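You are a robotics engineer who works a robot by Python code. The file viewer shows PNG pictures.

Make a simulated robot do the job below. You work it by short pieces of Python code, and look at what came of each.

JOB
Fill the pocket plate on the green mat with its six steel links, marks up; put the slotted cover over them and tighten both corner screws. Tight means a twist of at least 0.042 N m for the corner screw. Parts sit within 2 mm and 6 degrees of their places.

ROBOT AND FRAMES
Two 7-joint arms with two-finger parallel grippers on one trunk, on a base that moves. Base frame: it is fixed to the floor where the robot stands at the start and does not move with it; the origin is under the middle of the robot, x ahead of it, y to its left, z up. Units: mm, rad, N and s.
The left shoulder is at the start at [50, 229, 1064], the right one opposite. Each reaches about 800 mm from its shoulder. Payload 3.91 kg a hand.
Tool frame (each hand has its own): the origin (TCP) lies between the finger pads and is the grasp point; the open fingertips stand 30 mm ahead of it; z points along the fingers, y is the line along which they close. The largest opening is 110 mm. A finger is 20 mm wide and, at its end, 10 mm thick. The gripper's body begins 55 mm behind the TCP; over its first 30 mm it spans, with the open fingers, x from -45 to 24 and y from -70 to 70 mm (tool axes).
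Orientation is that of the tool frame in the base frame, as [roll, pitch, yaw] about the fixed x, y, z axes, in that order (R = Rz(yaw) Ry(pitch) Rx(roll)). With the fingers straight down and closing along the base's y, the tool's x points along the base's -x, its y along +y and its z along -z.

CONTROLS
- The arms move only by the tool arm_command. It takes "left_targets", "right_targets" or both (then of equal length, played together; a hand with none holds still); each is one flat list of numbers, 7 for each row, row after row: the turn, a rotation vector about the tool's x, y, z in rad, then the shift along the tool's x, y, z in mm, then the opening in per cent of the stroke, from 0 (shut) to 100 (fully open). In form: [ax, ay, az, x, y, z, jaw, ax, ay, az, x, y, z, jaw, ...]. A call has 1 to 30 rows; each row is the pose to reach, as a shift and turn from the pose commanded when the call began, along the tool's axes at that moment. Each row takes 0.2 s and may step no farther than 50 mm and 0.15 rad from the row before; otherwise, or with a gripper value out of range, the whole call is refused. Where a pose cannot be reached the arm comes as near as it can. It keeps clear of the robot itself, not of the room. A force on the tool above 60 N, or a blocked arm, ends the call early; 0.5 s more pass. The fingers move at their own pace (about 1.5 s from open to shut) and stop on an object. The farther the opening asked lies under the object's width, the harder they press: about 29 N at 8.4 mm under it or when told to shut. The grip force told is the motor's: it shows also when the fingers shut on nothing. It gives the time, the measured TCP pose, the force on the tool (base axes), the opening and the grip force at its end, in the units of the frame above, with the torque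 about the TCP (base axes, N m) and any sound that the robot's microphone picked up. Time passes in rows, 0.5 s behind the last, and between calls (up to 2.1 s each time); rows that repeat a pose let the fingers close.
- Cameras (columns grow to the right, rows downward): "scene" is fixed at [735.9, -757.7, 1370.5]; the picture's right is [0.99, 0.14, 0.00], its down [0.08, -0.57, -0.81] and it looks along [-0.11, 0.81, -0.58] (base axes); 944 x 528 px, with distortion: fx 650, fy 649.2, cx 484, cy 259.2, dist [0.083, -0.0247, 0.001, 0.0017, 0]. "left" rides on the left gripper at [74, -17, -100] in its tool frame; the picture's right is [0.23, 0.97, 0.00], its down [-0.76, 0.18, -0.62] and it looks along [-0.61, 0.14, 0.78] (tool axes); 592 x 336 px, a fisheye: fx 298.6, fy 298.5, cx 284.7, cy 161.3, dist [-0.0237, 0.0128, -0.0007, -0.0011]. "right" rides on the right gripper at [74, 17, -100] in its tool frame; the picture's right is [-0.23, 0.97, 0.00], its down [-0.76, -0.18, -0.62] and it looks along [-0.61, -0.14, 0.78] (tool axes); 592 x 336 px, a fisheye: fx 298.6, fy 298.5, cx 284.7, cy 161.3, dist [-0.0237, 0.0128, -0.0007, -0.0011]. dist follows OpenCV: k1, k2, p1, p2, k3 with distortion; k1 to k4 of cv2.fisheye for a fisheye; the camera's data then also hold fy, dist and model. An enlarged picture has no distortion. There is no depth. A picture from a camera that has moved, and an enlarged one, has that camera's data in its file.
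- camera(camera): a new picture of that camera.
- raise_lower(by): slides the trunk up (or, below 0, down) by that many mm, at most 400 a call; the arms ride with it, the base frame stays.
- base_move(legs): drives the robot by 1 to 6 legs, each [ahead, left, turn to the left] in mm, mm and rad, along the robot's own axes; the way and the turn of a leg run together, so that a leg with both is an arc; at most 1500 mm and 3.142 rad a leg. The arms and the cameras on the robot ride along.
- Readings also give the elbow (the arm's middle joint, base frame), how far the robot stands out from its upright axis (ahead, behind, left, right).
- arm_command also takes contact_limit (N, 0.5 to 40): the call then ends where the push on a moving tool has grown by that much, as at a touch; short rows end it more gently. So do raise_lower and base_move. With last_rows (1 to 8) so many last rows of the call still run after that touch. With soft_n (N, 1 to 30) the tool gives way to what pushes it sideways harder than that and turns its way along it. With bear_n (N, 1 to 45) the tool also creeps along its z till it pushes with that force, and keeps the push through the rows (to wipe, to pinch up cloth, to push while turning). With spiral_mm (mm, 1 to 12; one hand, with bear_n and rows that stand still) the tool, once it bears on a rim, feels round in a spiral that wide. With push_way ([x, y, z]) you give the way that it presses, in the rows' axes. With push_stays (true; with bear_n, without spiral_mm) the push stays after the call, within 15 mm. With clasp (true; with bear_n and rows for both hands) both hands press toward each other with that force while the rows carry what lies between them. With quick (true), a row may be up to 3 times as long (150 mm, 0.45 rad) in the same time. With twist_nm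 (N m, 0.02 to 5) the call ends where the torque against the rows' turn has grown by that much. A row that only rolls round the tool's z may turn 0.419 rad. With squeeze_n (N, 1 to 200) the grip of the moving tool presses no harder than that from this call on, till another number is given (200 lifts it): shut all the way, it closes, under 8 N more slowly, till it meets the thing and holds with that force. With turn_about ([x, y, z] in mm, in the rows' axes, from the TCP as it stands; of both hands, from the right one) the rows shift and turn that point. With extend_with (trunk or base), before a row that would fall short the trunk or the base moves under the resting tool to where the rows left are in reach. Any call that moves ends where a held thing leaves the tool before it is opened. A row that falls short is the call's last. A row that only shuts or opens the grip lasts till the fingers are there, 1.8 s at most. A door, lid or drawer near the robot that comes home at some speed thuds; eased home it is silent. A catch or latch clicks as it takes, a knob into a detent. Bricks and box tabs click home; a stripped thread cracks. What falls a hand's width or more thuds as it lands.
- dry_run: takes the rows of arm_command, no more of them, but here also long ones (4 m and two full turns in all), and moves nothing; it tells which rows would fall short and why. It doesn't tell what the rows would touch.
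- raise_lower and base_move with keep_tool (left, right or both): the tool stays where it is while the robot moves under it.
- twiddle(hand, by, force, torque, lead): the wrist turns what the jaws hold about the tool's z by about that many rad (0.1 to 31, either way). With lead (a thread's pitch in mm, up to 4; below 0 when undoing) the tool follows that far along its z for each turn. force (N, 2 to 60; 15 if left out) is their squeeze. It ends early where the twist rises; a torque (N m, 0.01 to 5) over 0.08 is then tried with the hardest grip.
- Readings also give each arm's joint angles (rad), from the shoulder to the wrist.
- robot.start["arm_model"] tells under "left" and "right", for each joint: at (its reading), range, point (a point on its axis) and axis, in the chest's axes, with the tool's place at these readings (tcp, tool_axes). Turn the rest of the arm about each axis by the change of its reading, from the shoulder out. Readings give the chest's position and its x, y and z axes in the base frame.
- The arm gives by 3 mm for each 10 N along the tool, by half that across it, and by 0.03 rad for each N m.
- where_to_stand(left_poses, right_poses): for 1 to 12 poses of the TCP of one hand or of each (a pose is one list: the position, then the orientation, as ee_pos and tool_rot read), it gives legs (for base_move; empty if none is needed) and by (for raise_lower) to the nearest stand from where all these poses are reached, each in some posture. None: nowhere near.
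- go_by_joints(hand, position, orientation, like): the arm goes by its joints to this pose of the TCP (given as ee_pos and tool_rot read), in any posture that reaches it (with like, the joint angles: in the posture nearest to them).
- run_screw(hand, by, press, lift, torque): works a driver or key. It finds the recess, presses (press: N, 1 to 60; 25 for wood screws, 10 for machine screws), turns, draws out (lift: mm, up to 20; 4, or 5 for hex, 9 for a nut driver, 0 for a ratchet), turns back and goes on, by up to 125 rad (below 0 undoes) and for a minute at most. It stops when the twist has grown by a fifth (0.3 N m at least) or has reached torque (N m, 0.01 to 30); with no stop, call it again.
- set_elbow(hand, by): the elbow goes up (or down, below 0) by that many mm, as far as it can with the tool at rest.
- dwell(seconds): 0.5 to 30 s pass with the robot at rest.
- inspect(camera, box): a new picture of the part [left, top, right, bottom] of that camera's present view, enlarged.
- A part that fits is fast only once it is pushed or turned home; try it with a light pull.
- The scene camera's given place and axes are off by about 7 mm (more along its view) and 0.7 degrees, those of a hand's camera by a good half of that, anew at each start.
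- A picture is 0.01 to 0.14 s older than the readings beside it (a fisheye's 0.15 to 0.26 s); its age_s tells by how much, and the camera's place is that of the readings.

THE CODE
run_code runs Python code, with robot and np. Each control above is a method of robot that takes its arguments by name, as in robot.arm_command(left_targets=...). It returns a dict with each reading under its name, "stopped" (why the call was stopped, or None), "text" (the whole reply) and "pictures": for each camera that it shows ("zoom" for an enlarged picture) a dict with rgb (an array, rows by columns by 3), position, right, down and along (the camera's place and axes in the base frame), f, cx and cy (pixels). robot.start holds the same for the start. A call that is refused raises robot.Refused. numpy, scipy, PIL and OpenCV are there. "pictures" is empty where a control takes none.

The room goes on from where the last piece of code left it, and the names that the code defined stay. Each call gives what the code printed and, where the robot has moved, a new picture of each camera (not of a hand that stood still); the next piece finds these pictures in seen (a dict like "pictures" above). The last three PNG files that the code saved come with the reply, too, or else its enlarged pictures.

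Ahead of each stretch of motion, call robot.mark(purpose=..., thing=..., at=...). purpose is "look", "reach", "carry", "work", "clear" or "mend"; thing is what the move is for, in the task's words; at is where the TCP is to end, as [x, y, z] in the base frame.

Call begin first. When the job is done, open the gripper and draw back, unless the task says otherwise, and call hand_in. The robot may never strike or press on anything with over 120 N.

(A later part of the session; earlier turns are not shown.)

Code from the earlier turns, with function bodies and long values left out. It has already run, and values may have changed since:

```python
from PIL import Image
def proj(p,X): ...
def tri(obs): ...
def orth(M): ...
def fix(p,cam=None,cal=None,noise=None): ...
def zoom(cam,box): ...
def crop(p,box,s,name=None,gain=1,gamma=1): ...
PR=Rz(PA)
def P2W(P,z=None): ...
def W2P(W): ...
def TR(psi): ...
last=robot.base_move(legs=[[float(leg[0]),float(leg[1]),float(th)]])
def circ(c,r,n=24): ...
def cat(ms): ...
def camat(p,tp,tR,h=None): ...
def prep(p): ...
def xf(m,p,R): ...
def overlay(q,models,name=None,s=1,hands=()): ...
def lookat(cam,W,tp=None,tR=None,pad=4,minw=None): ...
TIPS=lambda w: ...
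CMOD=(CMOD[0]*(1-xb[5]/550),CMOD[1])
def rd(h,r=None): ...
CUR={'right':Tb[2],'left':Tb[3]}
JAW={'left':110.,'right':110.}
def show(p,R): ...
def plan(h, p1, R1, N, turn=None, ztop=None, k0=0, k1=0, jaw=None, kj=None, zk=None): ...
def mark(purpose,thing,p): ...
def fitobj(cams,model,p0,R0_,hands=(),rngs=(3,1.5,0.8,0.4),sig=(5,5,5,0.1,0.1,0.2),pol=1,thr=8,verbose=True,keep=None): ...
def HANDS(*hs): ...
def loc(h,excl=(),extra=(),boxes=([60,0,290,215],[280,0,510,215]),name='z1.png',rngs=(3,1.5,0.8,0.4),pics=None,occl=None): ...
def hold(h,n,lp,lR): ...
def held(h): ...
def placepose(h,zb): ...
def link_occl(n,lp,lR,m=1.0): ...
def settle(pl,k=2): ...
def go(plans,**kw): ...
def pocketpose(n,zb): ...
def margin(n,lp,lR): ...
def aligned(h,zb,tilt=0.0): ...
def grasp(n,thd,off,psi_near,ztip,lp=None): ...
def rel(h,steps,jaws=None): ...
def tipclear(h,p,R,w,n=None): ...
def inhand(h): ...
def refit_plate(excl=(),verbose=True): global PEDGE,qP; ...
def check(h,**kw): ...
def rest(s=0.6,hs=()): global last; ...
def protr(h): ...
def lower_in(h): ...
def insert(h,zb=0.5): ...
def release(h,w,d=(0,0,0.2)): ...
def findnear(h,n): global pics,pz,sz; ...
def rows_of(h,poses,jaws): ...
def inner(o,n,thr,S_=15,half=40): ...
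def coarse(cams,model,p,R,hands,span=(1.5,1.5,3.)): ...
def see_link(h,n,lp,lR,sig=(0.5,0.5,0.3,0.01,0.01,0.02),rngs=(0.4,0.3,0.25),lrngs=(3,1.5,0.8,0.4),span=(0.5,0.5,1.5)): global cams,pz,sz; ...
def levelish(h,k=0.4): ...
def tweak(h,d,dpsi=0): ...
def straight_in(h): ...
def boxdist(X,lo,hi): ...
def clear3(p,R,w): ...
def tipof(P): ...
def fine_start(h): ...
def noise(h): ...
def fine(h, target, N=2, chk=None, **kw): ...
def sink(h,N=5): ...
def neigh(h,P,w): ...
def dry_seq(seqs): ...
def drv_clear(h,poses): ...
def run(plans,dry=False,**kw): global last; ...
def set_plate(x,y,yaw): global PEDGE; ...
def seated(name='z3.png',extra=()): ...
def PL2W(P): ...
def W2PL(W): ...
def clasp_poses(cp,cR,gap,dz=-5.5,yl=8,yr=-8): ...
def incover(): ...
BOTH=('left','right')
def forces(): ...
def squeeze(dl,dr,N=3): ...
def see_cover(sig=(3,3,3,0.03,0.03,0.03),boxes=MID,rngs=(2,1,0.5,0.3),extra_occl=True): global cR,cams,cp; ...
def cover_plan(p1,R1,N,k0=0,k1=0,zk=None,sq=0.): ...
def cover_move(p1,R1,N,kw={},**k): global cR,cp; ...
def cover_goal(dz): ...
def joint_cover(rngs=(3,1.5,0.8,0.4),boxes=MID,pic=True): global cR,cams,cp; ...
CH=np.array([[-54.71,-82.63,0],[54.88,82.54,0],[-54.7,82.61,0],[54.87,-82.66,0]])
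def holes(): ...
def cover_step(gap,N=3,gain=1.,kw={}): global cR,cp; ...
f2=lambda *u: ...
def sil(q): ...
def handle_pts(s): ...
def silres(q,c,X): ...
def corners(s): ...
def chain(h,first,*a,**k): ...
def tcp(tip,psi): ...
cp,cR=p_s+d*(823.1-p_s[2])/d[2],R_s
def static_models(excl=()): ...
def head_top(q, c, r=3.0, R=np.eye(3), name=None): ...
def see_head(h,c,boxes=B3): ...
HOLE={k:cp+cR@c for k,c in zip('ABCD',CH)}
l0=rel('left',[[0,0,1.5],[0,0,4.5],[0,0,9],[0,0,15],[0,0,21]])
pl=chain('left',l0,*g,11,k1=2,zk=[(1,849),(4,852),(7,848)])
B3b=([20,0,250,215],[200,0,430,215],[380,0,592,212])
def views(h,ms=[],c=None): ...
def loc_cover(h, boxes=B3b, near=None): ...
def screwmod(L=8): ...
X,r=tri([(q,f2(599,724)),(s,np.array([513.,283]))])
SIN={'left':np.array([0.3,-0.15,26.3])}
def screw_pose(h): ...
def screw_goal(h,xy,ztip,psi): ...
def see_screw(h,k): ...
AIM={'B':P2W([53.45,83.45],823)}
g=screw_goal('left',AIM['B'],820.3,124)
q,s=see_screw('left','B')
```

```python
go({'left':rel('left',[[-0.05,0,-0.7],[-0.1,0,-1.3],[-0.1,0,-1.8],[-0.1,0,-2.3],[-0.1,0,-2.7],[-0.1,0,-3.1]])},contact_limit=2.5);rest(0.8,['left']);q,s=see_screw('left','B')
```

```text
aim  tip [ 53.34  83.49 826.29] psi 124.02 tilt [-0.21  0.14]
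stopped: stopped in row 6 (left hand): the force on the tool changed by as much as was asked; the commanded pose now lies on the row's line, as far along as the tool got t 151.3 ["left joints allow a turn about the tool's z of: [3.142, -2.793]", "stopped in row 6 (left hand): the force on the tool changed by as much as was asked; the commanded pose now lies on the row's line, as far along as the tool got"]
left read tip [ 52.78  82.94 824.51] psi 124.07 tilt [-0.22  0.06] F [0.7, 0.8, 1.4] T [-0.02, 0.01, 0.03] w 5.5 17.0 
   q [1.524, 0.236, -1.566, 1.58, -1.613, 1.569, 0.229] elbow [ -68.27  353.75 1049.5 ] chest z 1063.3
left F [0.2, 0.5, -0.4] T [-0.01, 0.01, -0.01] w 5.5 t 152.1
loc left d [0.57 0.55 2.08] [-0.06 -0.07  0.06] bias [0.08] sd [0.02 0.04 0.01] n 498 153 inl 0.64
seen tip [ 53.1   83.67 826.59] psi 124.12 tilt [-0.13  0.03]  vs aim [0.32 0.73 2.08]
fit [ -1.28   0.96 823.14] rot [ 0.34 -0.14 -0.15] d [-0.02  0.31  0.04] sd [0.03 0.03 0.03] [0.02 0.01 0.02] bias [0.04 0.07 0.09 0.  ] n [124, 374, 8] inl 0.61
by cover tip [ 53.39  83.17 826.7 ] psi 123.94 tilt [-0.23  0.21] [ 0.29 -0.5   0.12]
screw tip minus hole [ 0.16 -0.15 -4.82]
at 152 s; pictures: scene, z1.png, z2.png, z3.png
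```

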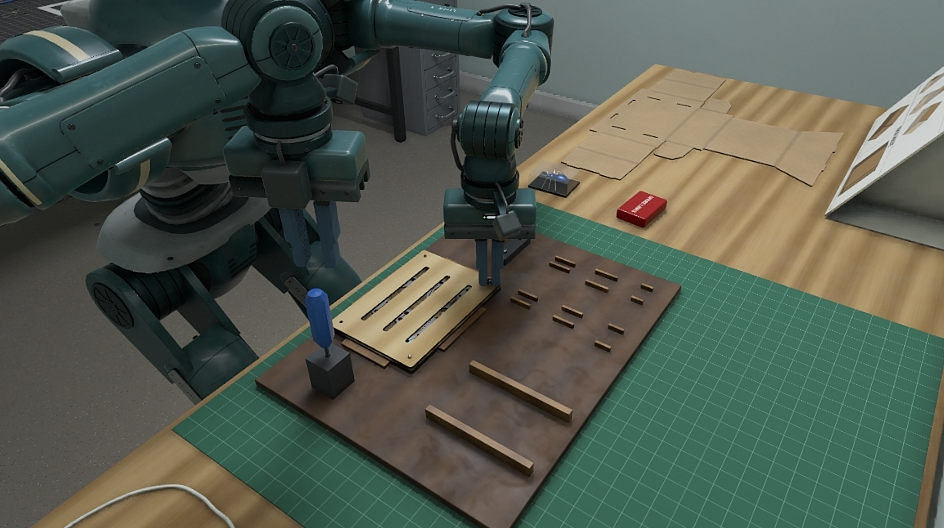

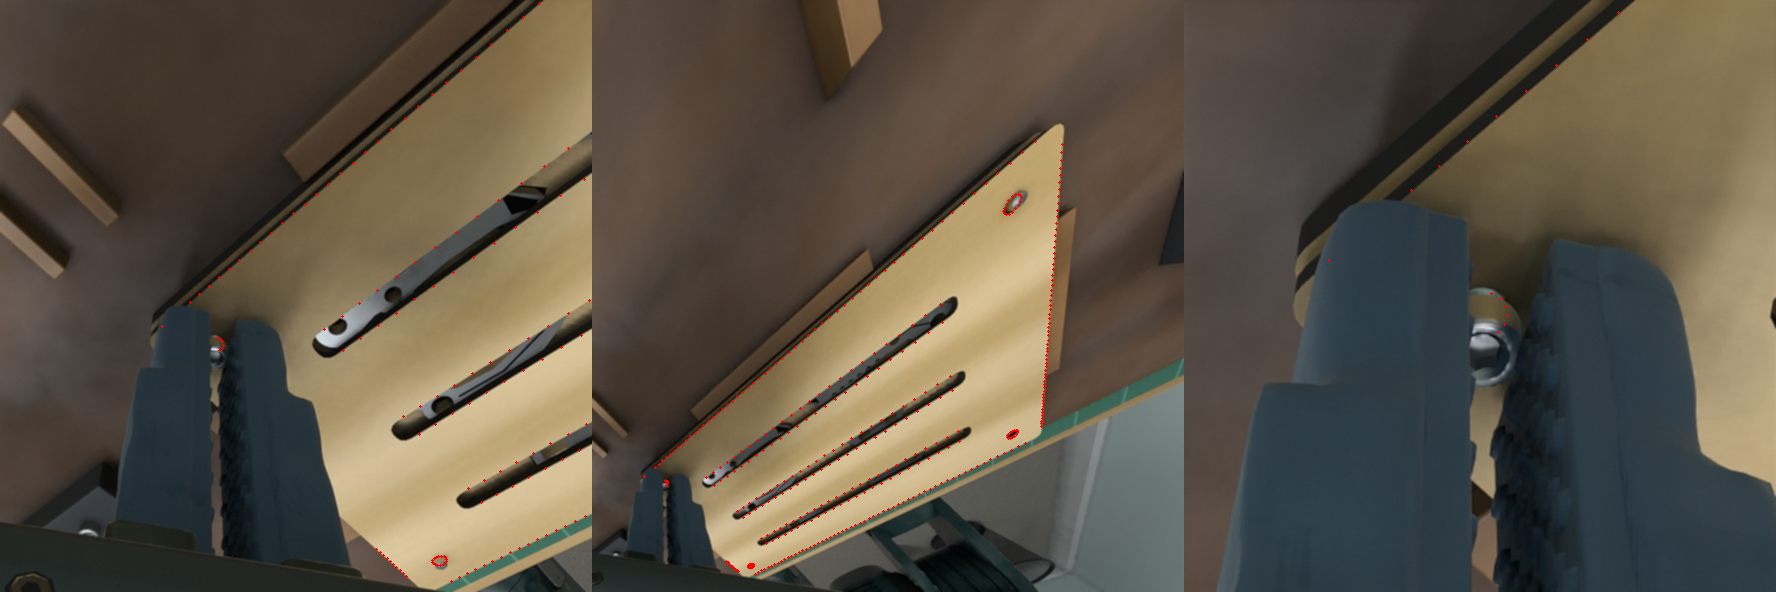

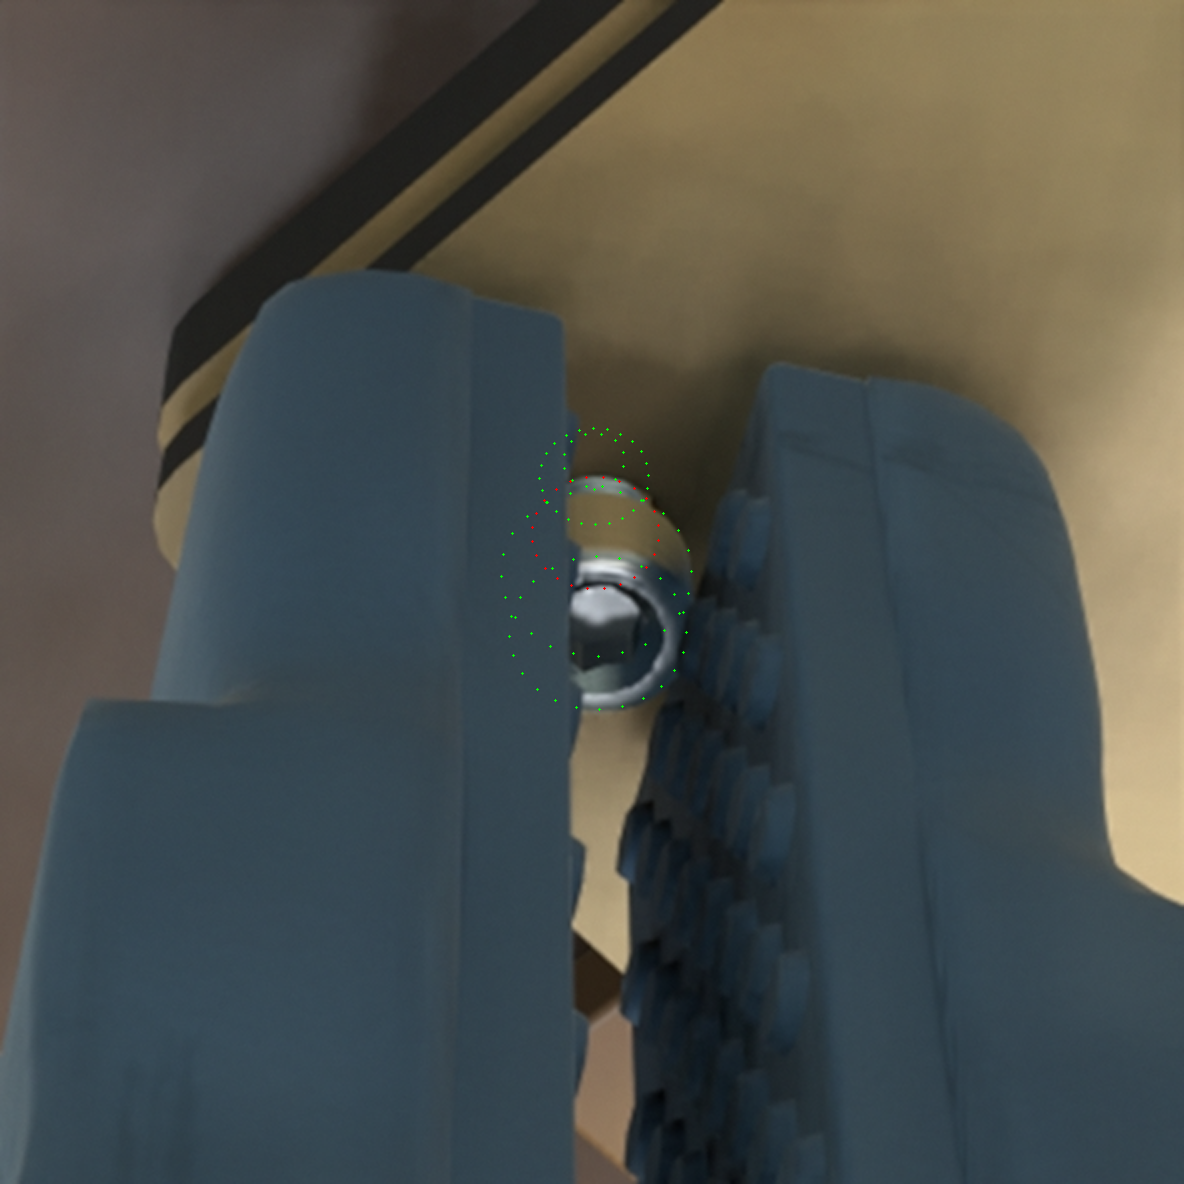

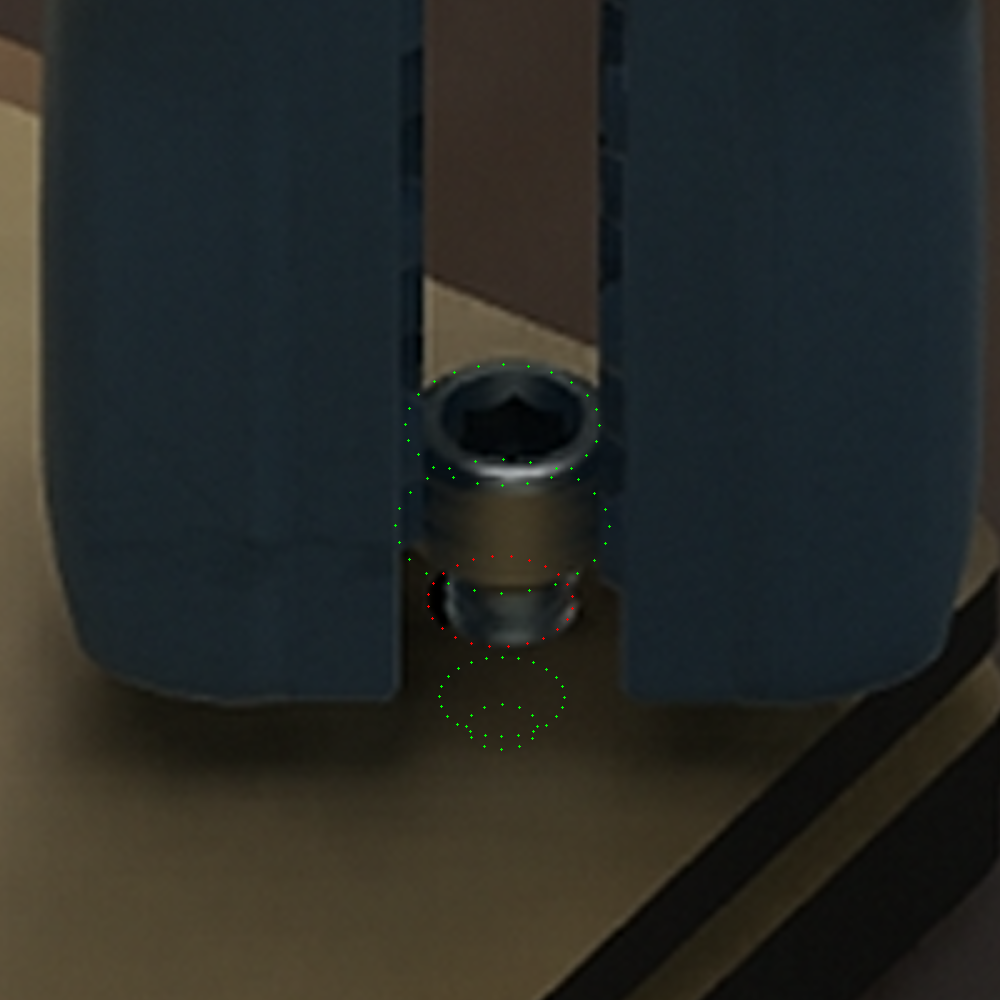

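```python
mark('work','corner screw',CUR['left'][0]-[0,0,3])
def twid(h,**kw):
    global last
    e=tipof(CUR[h])-tipof(rd(h));t0=last['time_s']
    last=robot.twiddle(hand=h,**kw);print(last['text']);print('took',last['time_s']-t0)
    CUR[h]=rd(h);JAW[h]=last[h+'_grip_width'];print('read',show(*CUR[h]))
twid('left',by=6.28,force=15,torque=0.06,lead=0.7)
rest(0.6,['left']);loc('left',boxes=B3b)
q,s=views('left',[circ(HOLE['B'],2.25),circ(HOLE['B']+[0,0,7.2],3)],c=HOLE['B']+[0,0,4])
```

```text
time_s: 168.4
left_ee_pos: [645.2, -85.1, 856.8]
left_tool_rot: [-3.141, -0.005, -1.42]
left_contact_force: [-0.7, 0.1, 0.8]
left_mean force: [-0.13, 0.01, 0.1]
left_ft_torque: [0.01, 0.02, 0.0]
left_grip_width: 12.7
left_gripper_force: 0.1
left_joint angles: [1.496, 0.239, -1.532, 1.585, -1.644, 1.588, 0.232]
left_elbow: [646.6, 215.8, 1042.1]
right_ee_pos: [503.0, -275.0, 1015.2]
right_tool_rot: [-3.135, -0.008, 1.637]
right_contact_force: [-0.2, -0.3, 0.1]
right_mean force: [-0.04, -0.26, -0.02]
right_ft_torque: [-0.04, -0.01, -0.01]
right_grip_width: 18.1
right_gripper_force: 0.1
right_joint angles: [1.881, 1.011, -1.442, 2.07, -1.218, 1.831, -0.829]
right_elbow: [291.0, -472.0, 1121.2]
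trunk travel left (down, up): [-283.0, 220.0]
robot x, y, heading: [221.7, 55.0, -0.303]
stands out: [515.0, 295.0, 337.0, 544.0]
chest position: [225.7, 54.5, 1063.3]
chest axes: [[0.9532, -0.3022, 0.0], [0.3022, 0.9532, 0.0], [0.0, 0.0, 1.0]]
fingers rolled: 6.283
strokes: 4
took 16.30000000000001
read tip [ 54.73  82.18 825.81] psi 124.30 tilt [ 0.19 -0.22]
left F [0.4, -0.5, 0.4] T [-0.04, 0.01, 0.03] w 12.7 t 169.0
loc left d [0.32 1.89 0.41] [-0.11 -0.03  0.07] bias [0.09] sd [0.03 0.04 0.02] n 482 149 inl 0.65
seen tip [ 54.26  84.04 826.27] psi 124.37 tilt [ 0.27 -0.31]  vs aim [-0.47  1.86  0.46]
at 169 s; pictures: scene, left, z1.png, z2.png, z3.png
```

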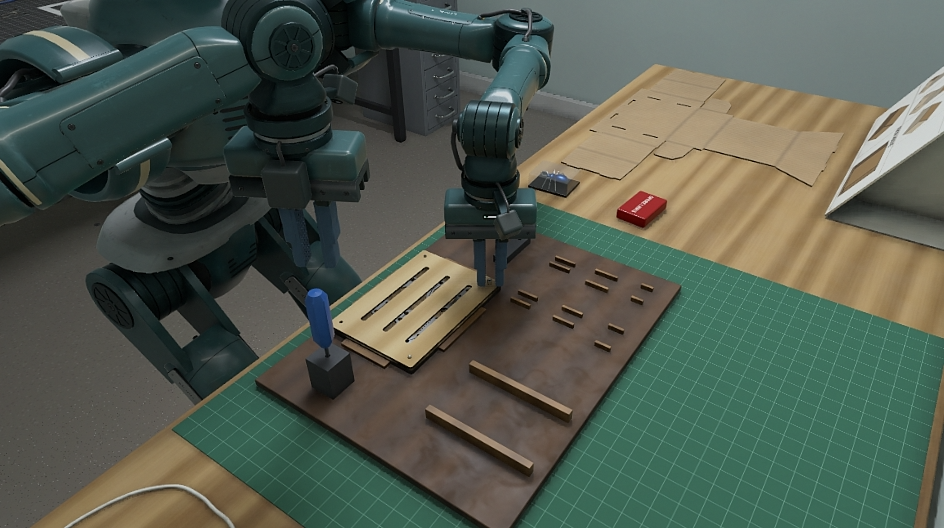

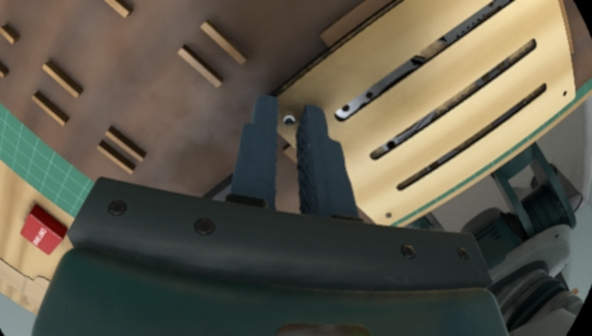

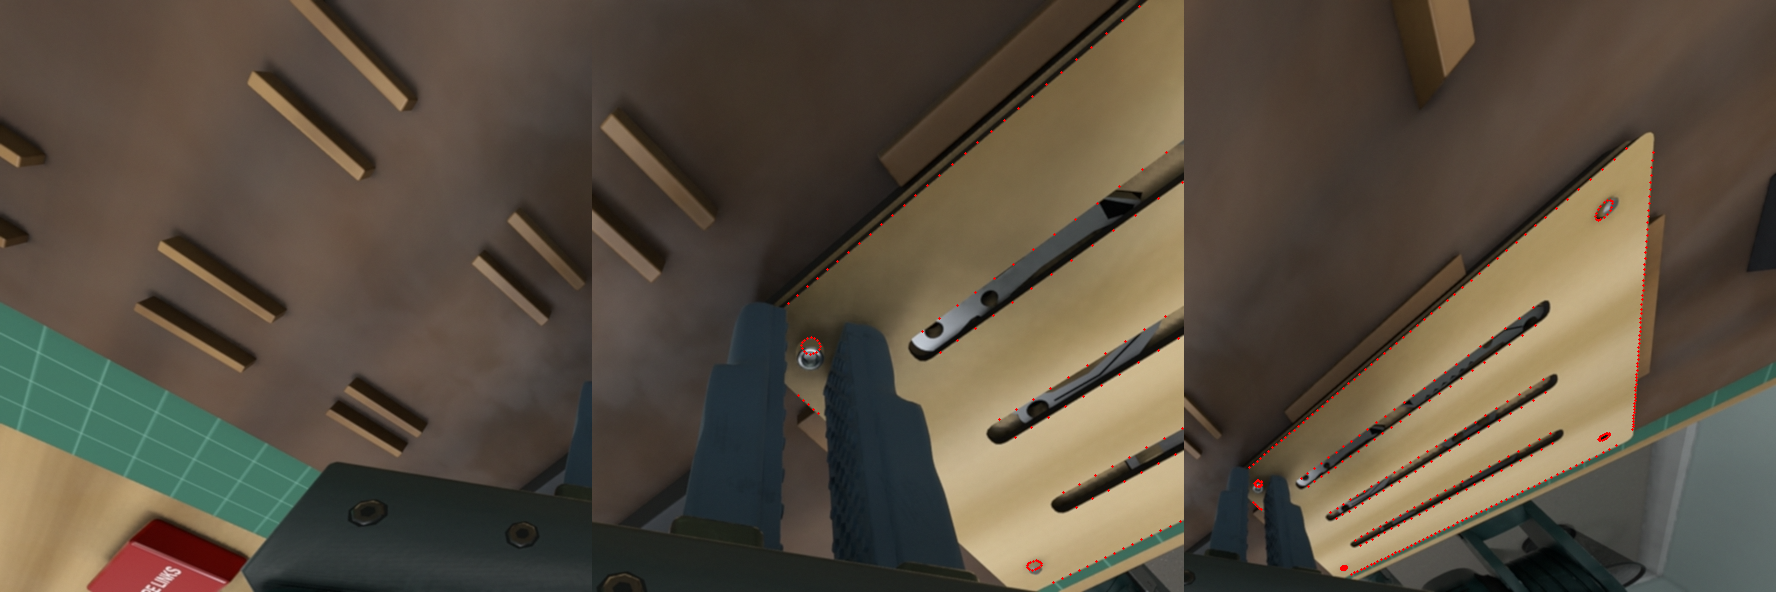

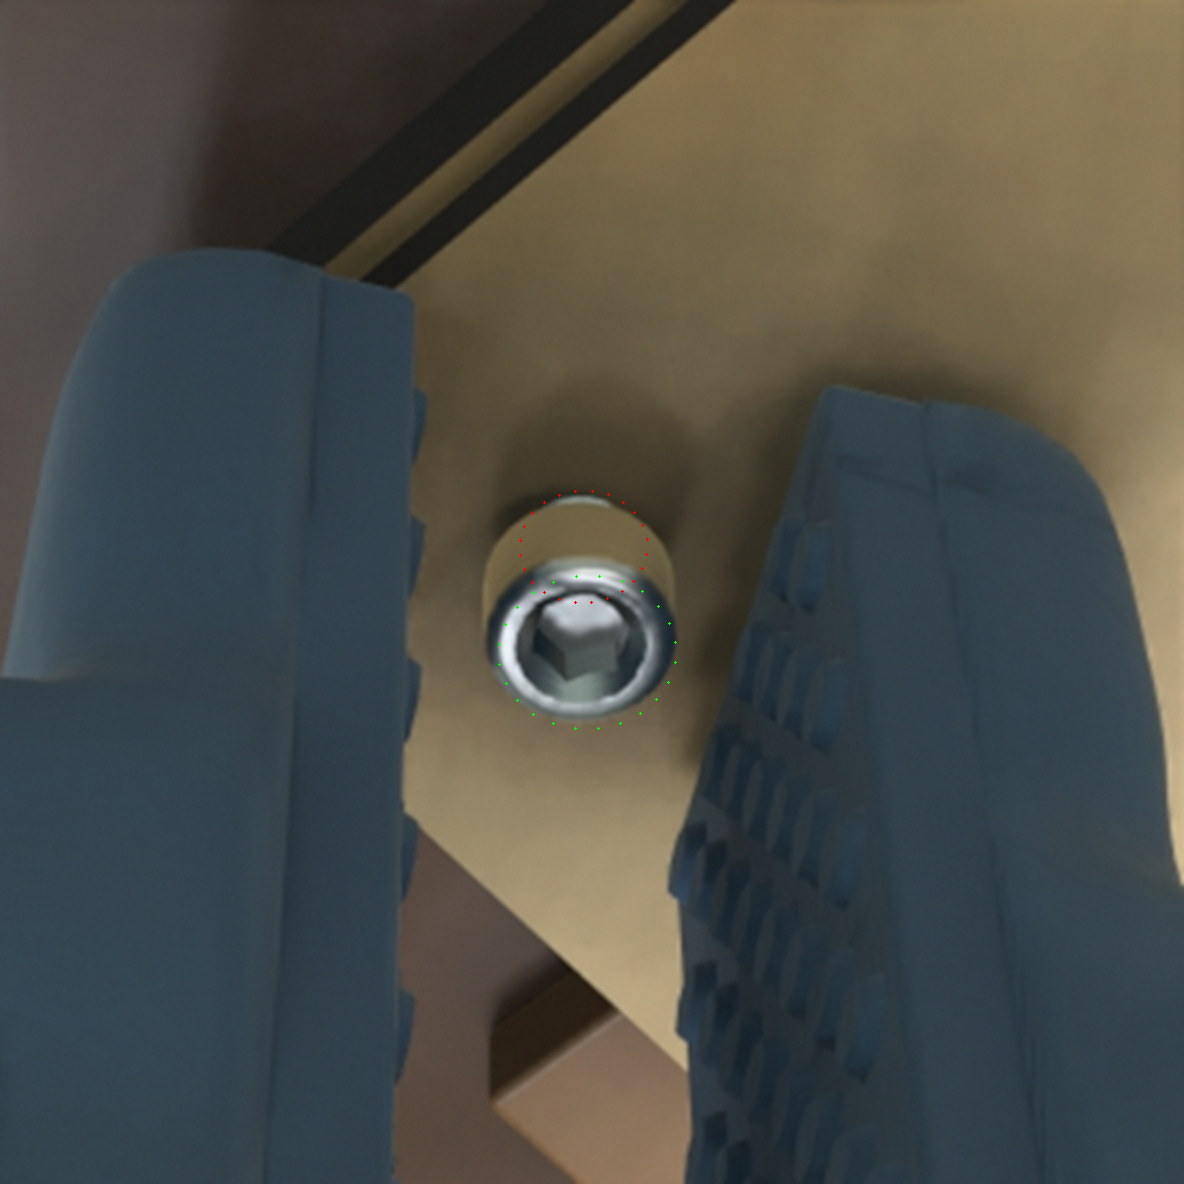

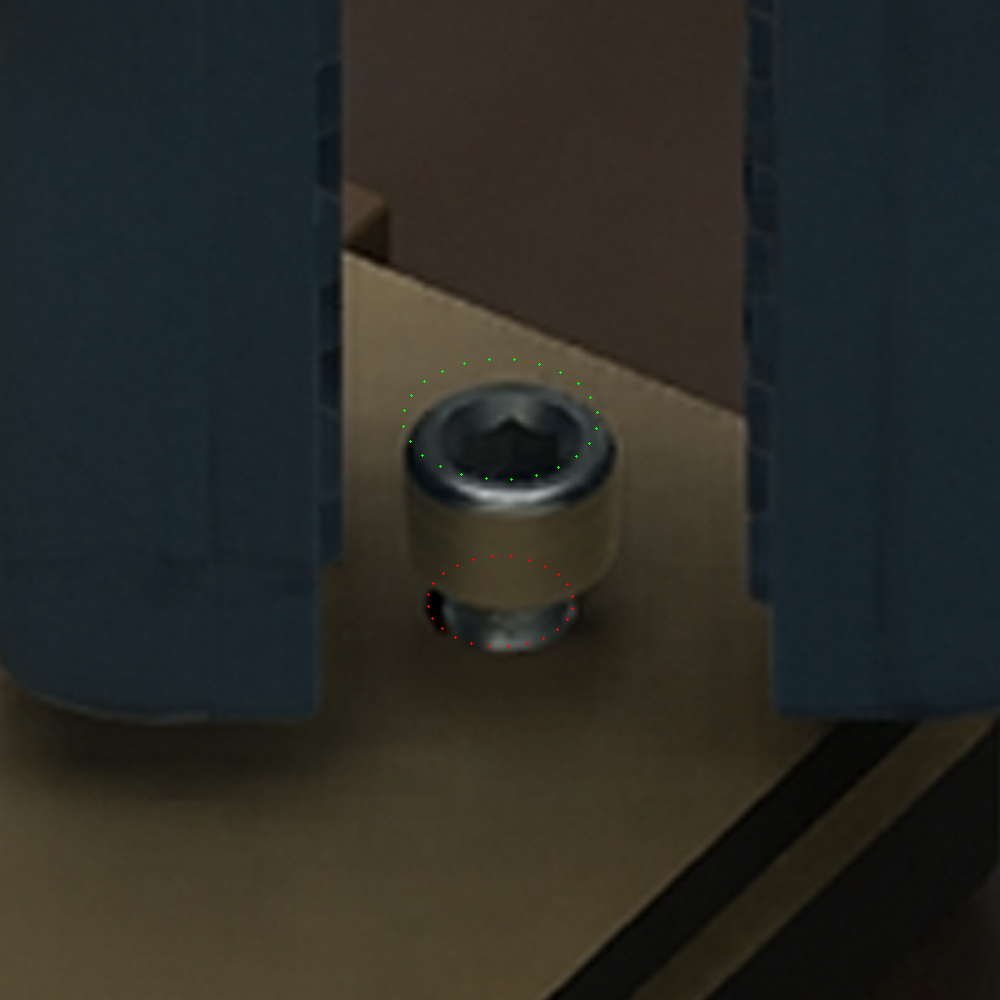

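```python
def twid(h,**kw):
    global last
    t0=last['time_s'];last=robot.twiddle(hand=h,**kw);o='right' if h=='left' else 'left'
    print('\n'.join(l for l in last['text'].split('\n') if not l.startswith((o,'trunk','robot x','stands','chest'))));print('took',last['time_s']-t0,'stopped',last['stopped'])
    CUR[h]=rd(h);JAW[h]=last[h+'_grip_width'];print('read',show(*CUR[h]))
twid('left',by=18.84,force=15,torque=0.06,lead=0.6)
rest(0.6,['left']);loc('left',boxes=B3b)
q,s=views('left',[circ(HOLE['B'],3.3),circ(HOLE['B']+[0,0,4],3)],c=HOLE['B']+[0,0,4])
```

```text
time_s: 211.5
left_ee_pos: [644.4, -85.7, 855.3]
left_tool_rot: [-3.134, -0.006, -1.411]
left_contact_force: [0.1, -0.4, 0.1]
left_mean force: [0.03, -0.04, -0.05]
left_ft_torque: [-0.01, 0.0, -0.03]
left_grip_width: 12.1
left_gripper_force: 0.1
left_joint angles: [1.471, 0.237, -1.504, 1.59, -1.676, 1.611, 0.244]
left_elbow: [648.6, 219.2, 1034.5]
fingers rolled: 18.85
strokes: 8
took 42.5 stopped None
read tip [ 54.46  81.39 824.31] psi 124.81 tilt [ 0.55 -0.03]
left F [-0.2, 0.1, 0.2] T [-0.04, 0.02, 0.01] w 12.1 t 212.1
loc left d [-0.21  2.12  1.12] [ 0.07  0.05 -0.03] bias [0.15] sd [0.03 0.04 0.02] n 485 151 inl 0.60
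seen tip [ 53.28  83.27 825.42] psi 124.82 tilt [0.48 0.  ]  vs aim [-1.18  1.88  1.12]
at 212 s; pictures: scene, z1.png, z2.png, z3.png
```

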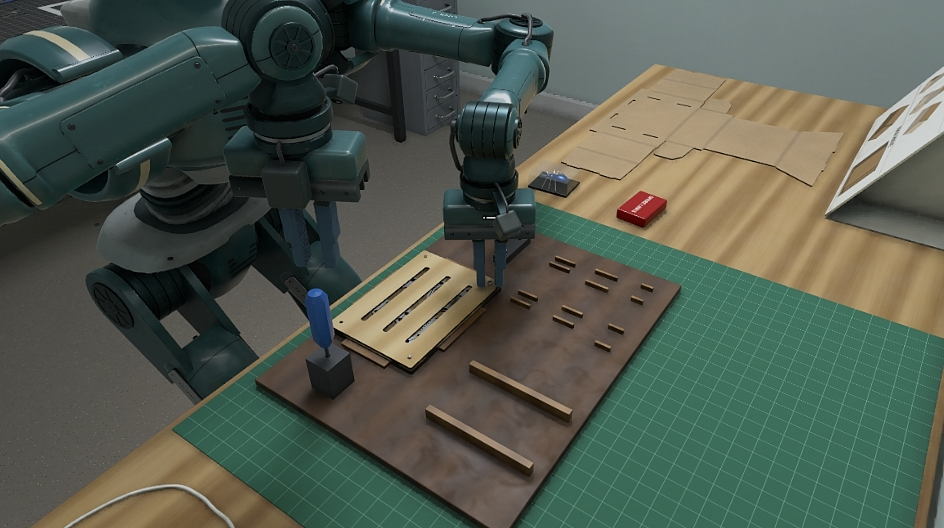

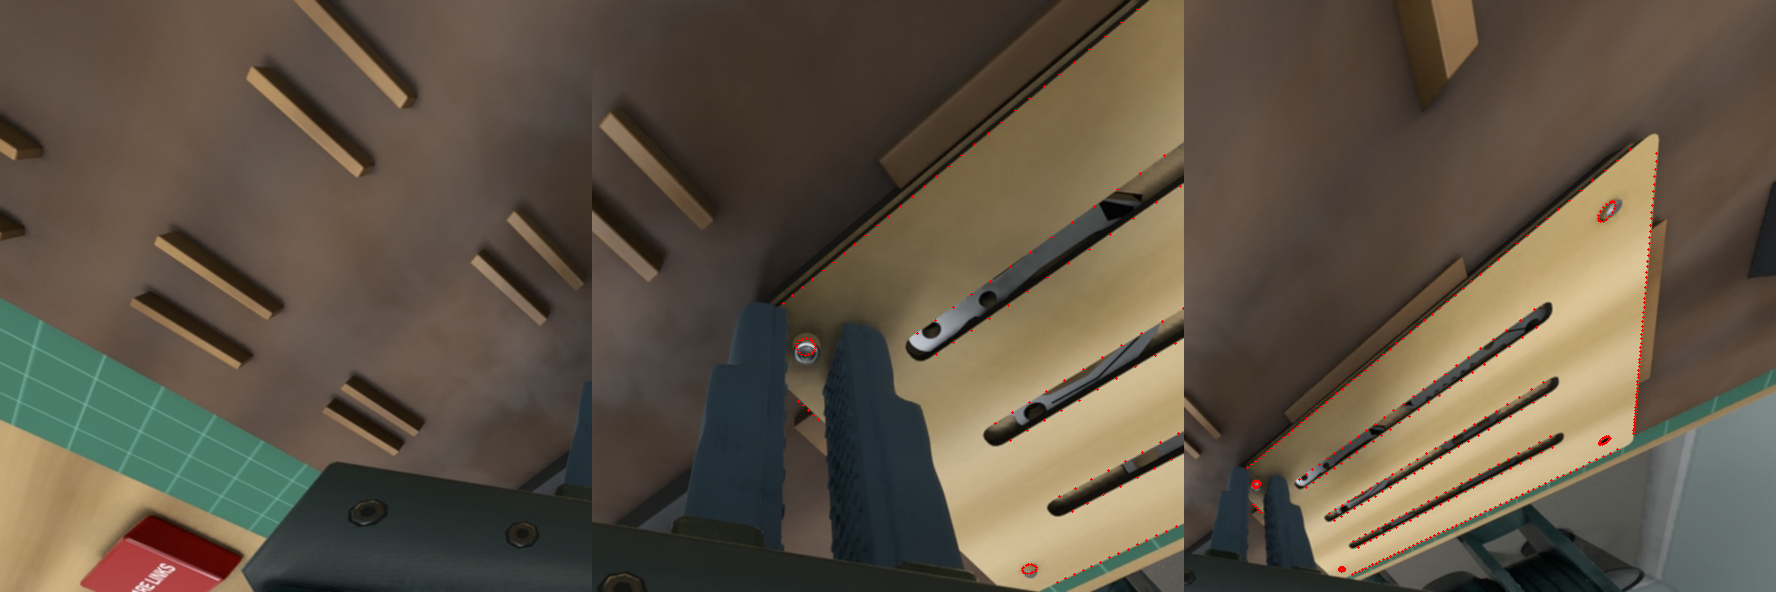

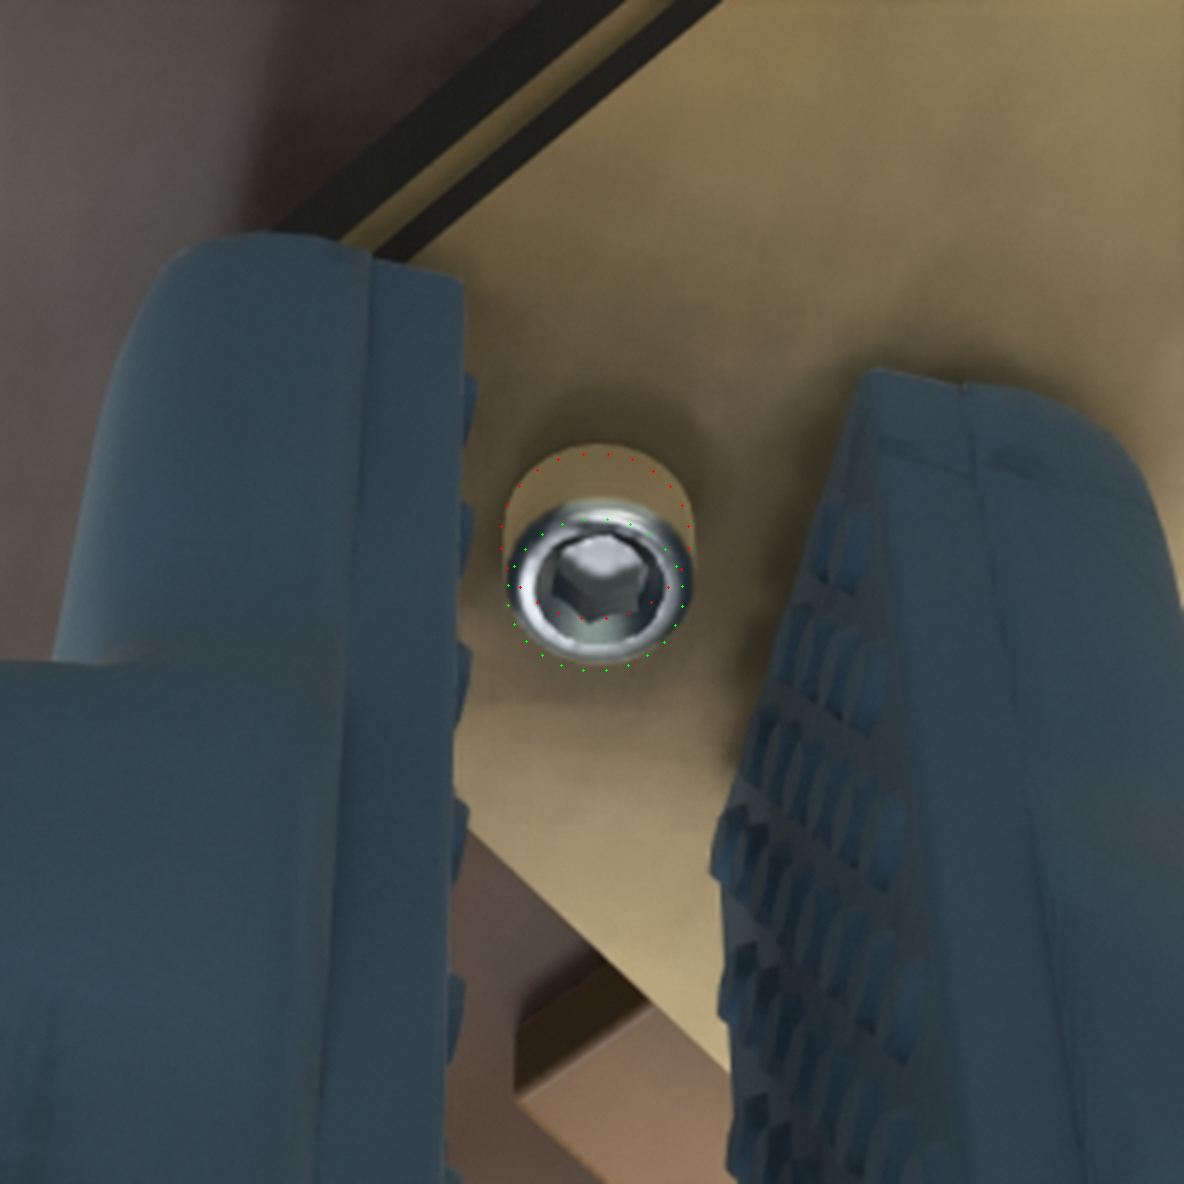

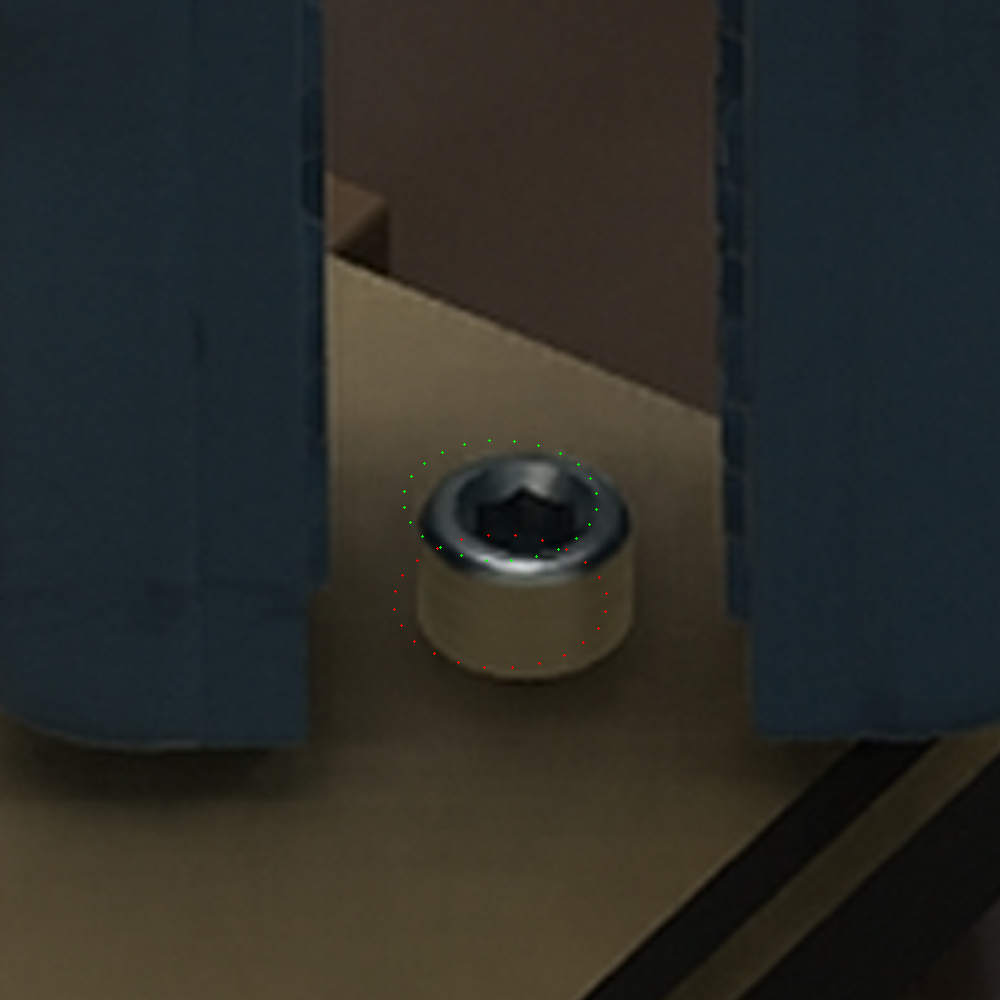

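```python
def recover():
    global cp,cR,HOLE
    sC=fix(lookat('scene',xf(CMOD,cp,cR)[0],pad=8))
    p_s,R_s=fitobj([sC],CMOD,cp,cR,HANDS(*BOTH),rngs=(2,1,0.5,0.3),thr=15)
    d=p_s-sC['position'];p=p_s+d*(823.1-p_s[2])/d[2];print('cover moved',(p-cp)@PR);cp,cR=p,R_s
    HOLE={k:cp+cR@c for k,c in zip('ABCD',CH)};return sC
def see_set(h,k,hz=4):
    recover();loc(h,boxes=B3b,name=None);a=CUR[h];loc_cover(h,near=HOLE[k]);CUR[h]=((a[0]+CUR[h][0])/2,orth(a[1]+CUR[h][1]))
    print('hole in tool',(HOLE[k]-CUR[h][0])@CUR[h][1])
    q,s=views(h,[circ(HOLE[k],3.3),circ(HOLE[k]+[0,0,hz],3),xf(TIPS(last[h+'_grip_width']+1.6),*CUR[h])],c=HOLE[k]+[0,0,4])
    a=head_top(q,HOLE[k]+[0,0,hz]);i1=head_top.im;b=head_top(s,HOLE[k]+[0,0,hz]);Image.fromarray(np.hstack([i1,head_top.im])).save('z1.png')
    X,r=tri([(q,proj(q,a[None])[0]),(s,proj(s,b[None])[0])]);print('head minus hole: hand',(a-HOLE[k])@PR,'scene',(b-HOLE[k])@PR,'both',(X-HOLE[k])@PR,r,'in tool',(a-CUR[h][0])@CUR[h][1])
    return q,s
q,s=see_set('left','B')
```

```text
fit [ -0.8    0.57 822.75] rot [-0.06 -0.06  0.03] d [ 0.47 -0.09 -0.35] sd [0.04 0.13 0.12] [0.02 0.01 0.01] bias [0.01] n [395] inl 0.87
cover moved [ 0.75 -0.39  0.  ]
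loc left d [0.55 1.06 0.59] [-0.21 -0.04  0.09] bias [0.08] sd [0.03 0.04 0.02] n 482 154 inl 0.65
seen tip [ 53.95  83.48 825.46] psi 124.93 tilt [ 0.65 -0.18]  vs aim [0.67 0.21 0.04]
fit [ -0.64   0.49 822.94] rot [ 0.12 -0.11 -0.19] d [-0.12  0.23 -0.16] sd [0.02 0.02 0.03] [0.02 0.01 0.01] bias [0.04 0.06 0.14 0.01] n [114, 367, 12] inl 0.59
by cover tip [ 54.33  83.07 825.89] psi 124.75 tilt [0.6  0.03] [ 0.38 -0.41  0.43]
hole in tool [ 0.59  0.07 32.48]
head minus hole: hand [-0.13 -0.07  4.  ] scene [-0.33  0.67  4.  ] both [ 0.39 -0.46  5.09] [np.float64(0.04612732662509842), np.float64(0.04612732662539829)] in tool [ 0.6   0.19 28.48]
at 212 s; pictures: z2.png, z3.png, z1.png
```

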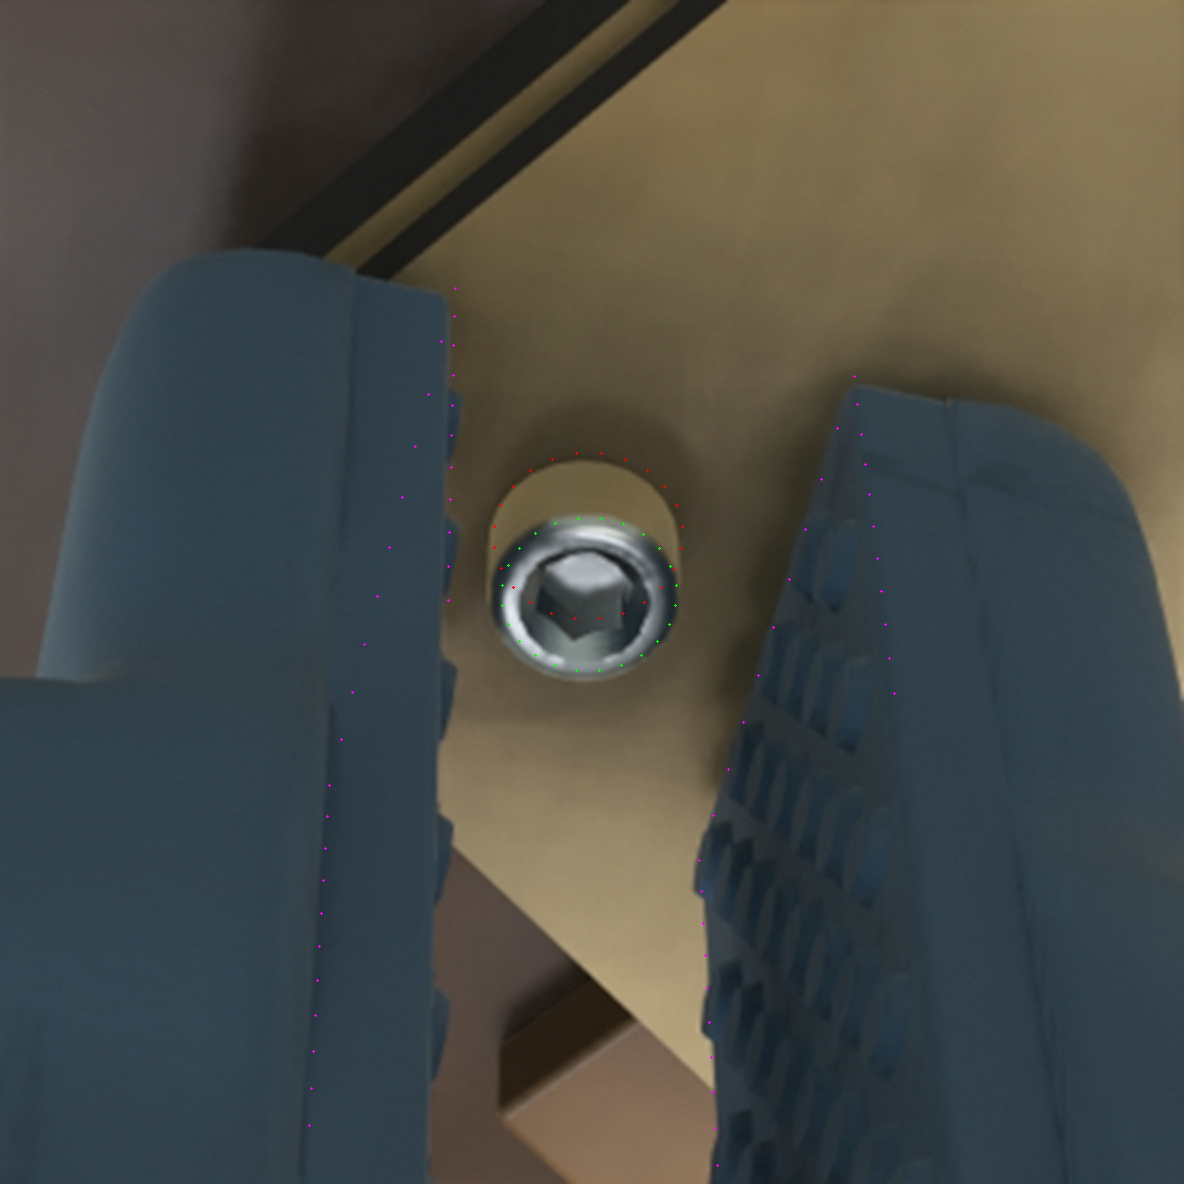

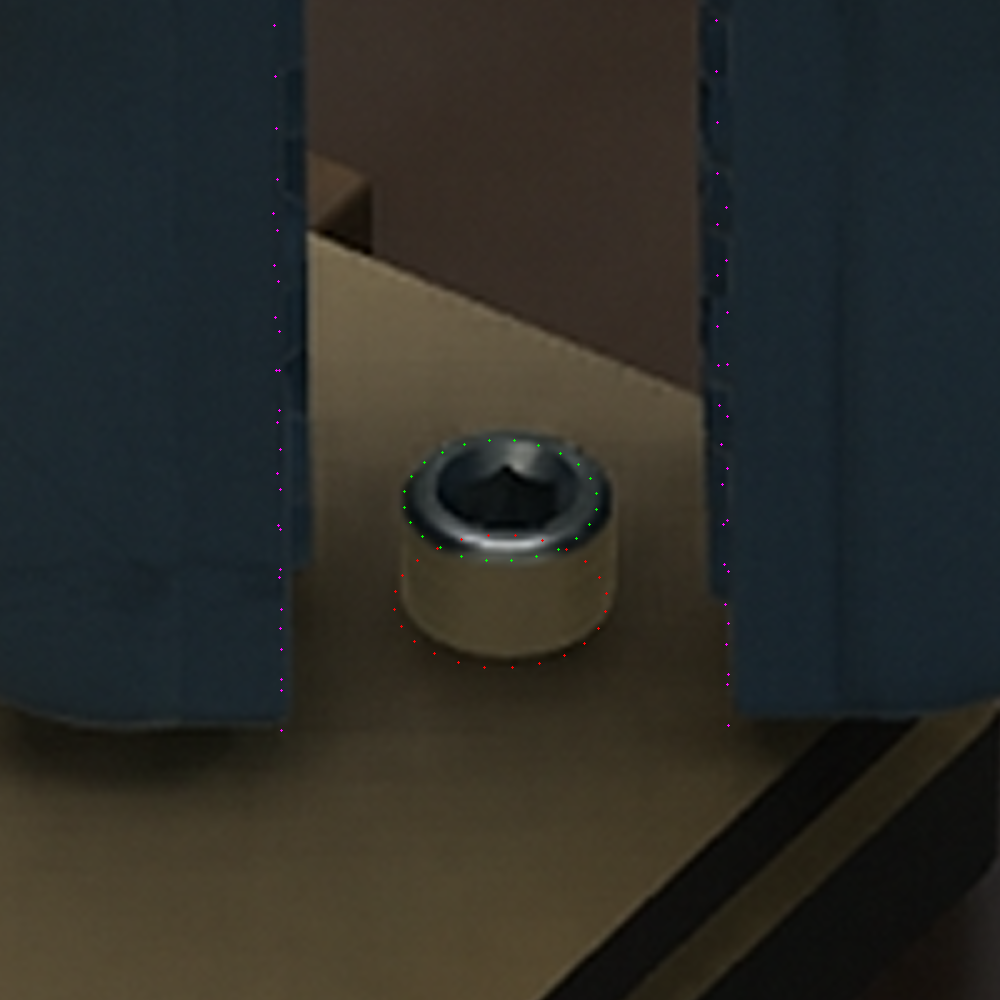

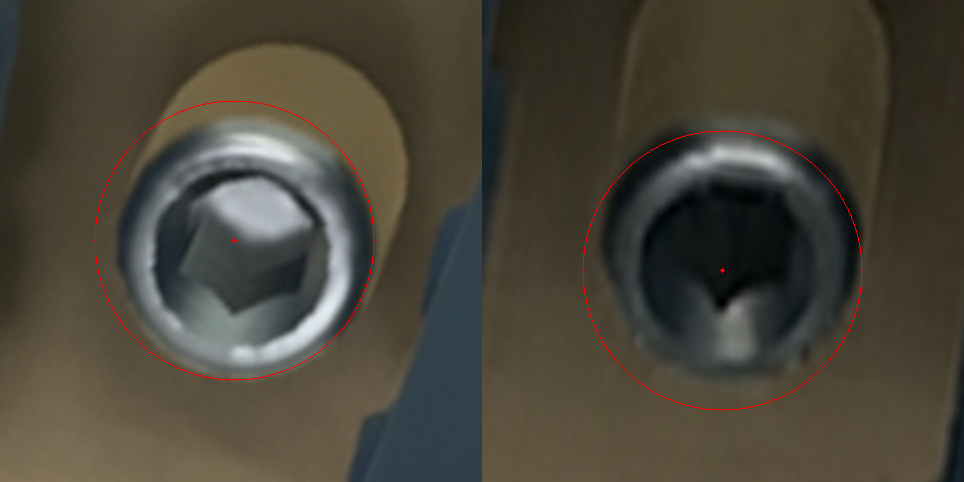

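```python
go({'left':rel('left',[[0.1,-0.15,-0.6],[0.2,-0.3,-1.2]])});rest(0.6,['left'])
loc('left',boxes=B3b,name=None)
zt=tipof(CUR['left'])[2];print(zt);assert 823.7<zt<824.8
twid('left',by=6.28,force=20,torque=0.07,lead=0.5)
rest(0.6,['left']);q,s=see_set('left','B')
```

```text
aim  tip [ 54.34  82.97 824.47] psi 124.84 tilt [ 0.62 -0.07]
stopped: None t 212.6 ["left joints allow a turn about the tool's z of: [3.142, -2.793]"]
left read tip [ 54.11  81.89 823.81] psi 124.81 tilt [ 0.55 -0.03] F [-0.2, 0.2, 0.1] T [-0.03, -0.01, 0.02] w 12.1 0.1 
   q [1.47, 0.237, -1.504, 1.59, -1.677, 1.609, 0.244] elbow [ -72.19  358.41 1034.5 ] chest z 1063.3
left F [0.0, 0.1, -0.5] T [0.04, -0.03, 0.01] w 12.1 t 213.2
loc left d [0.17 1.09 0.33] [-0.14  0.    0.11] bias [0.08] sd [0.03 0.04 0.02] n 478 151 inl 0.63
seen tip [ 53.91  83.46 824.42] psi 124.94 tilt [ 0.65 -0.18]  vs aim [-0.43  0.49 -0.05]
824.423103640149
time_s: 229.8
left_ee_pos: [645.1, -85.4, 853.3]
left_tool_rot: [-3.132, -0.01, -1.417]
left_contact_force: [-0.7, 0.5, 0.3]
left_mean force: [0.46, 0.24, -0.28]
left_ft_torque: [0.0, 0.01, 0.0]
left_grip_width: 12.2
left_gripper_force: 0.1
left_joint angles: [1.468, 0.237, -1.506, 1.593, -1.684, 1.606, 0.239]
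left_elbow: [650.0, 217.8, 1031.8]
fingers rolled: 6.283
strokes: 4
took 16.600000000000023 stopped None
read tip [ 55.08  81.9  822.31] psi 124.47 tilt [ 0.78 -0.16]
left F [-1.4, 0.1, 0.6] T [0.01, -0.02, 0.01] w 12.2 t 230.4
fit [ -0.73   1.03 822.54] rot [-0.17 -0.03  0.03] d [-0.21  0.77 -0.56] sd [0.05 0.14 0.12] [0.02 0.01 0.01] bias [0.01] n [394] inl 0.89
cover moved [0.24 0.28 0.  ]
loc left d [0.03 1.48 1.25] [-0.08 -0.14  0.03] bias [0.06] sd [0.03 0.04 0.02] n 478 152 inl 0.64
seen tip [ 54.54  83.24 823.5 ] psi 124.50 tilt [ 0.94 -0.17]  vs aim [-0.54  1.34  1.2 ]
fit [ -0.42   0.64 822.95] rot [-0.   -0.05 -0.11] d [-0.13  0.1  -0.15] sd [0.02 0.02 0.03] [0.02 0.01 0.01] bias [0.04 0.06 0.11 0.02] n [109, 368, 14] inl 0.61
by cover tip [ 54.91  82.98 823.85] psi 124.33 tilt [ 0.92 -0.04] [ 0.37 -0.26  0.35]
hole in tool [ 0.21  0.02 30.51]
head minus hole: hand [ 0.17 -0.36  4.  ] scene [ 0.45 -0.01  4.  ] both [ 0.55 -0.48  4.43] [np.float64(0.18672608033288232), np.float64(0.18672608033293878)] in tool [ 0.65  0.03 26.51]
at 230 s; pictures: scene, z2.png, z3.png, z1.png
```

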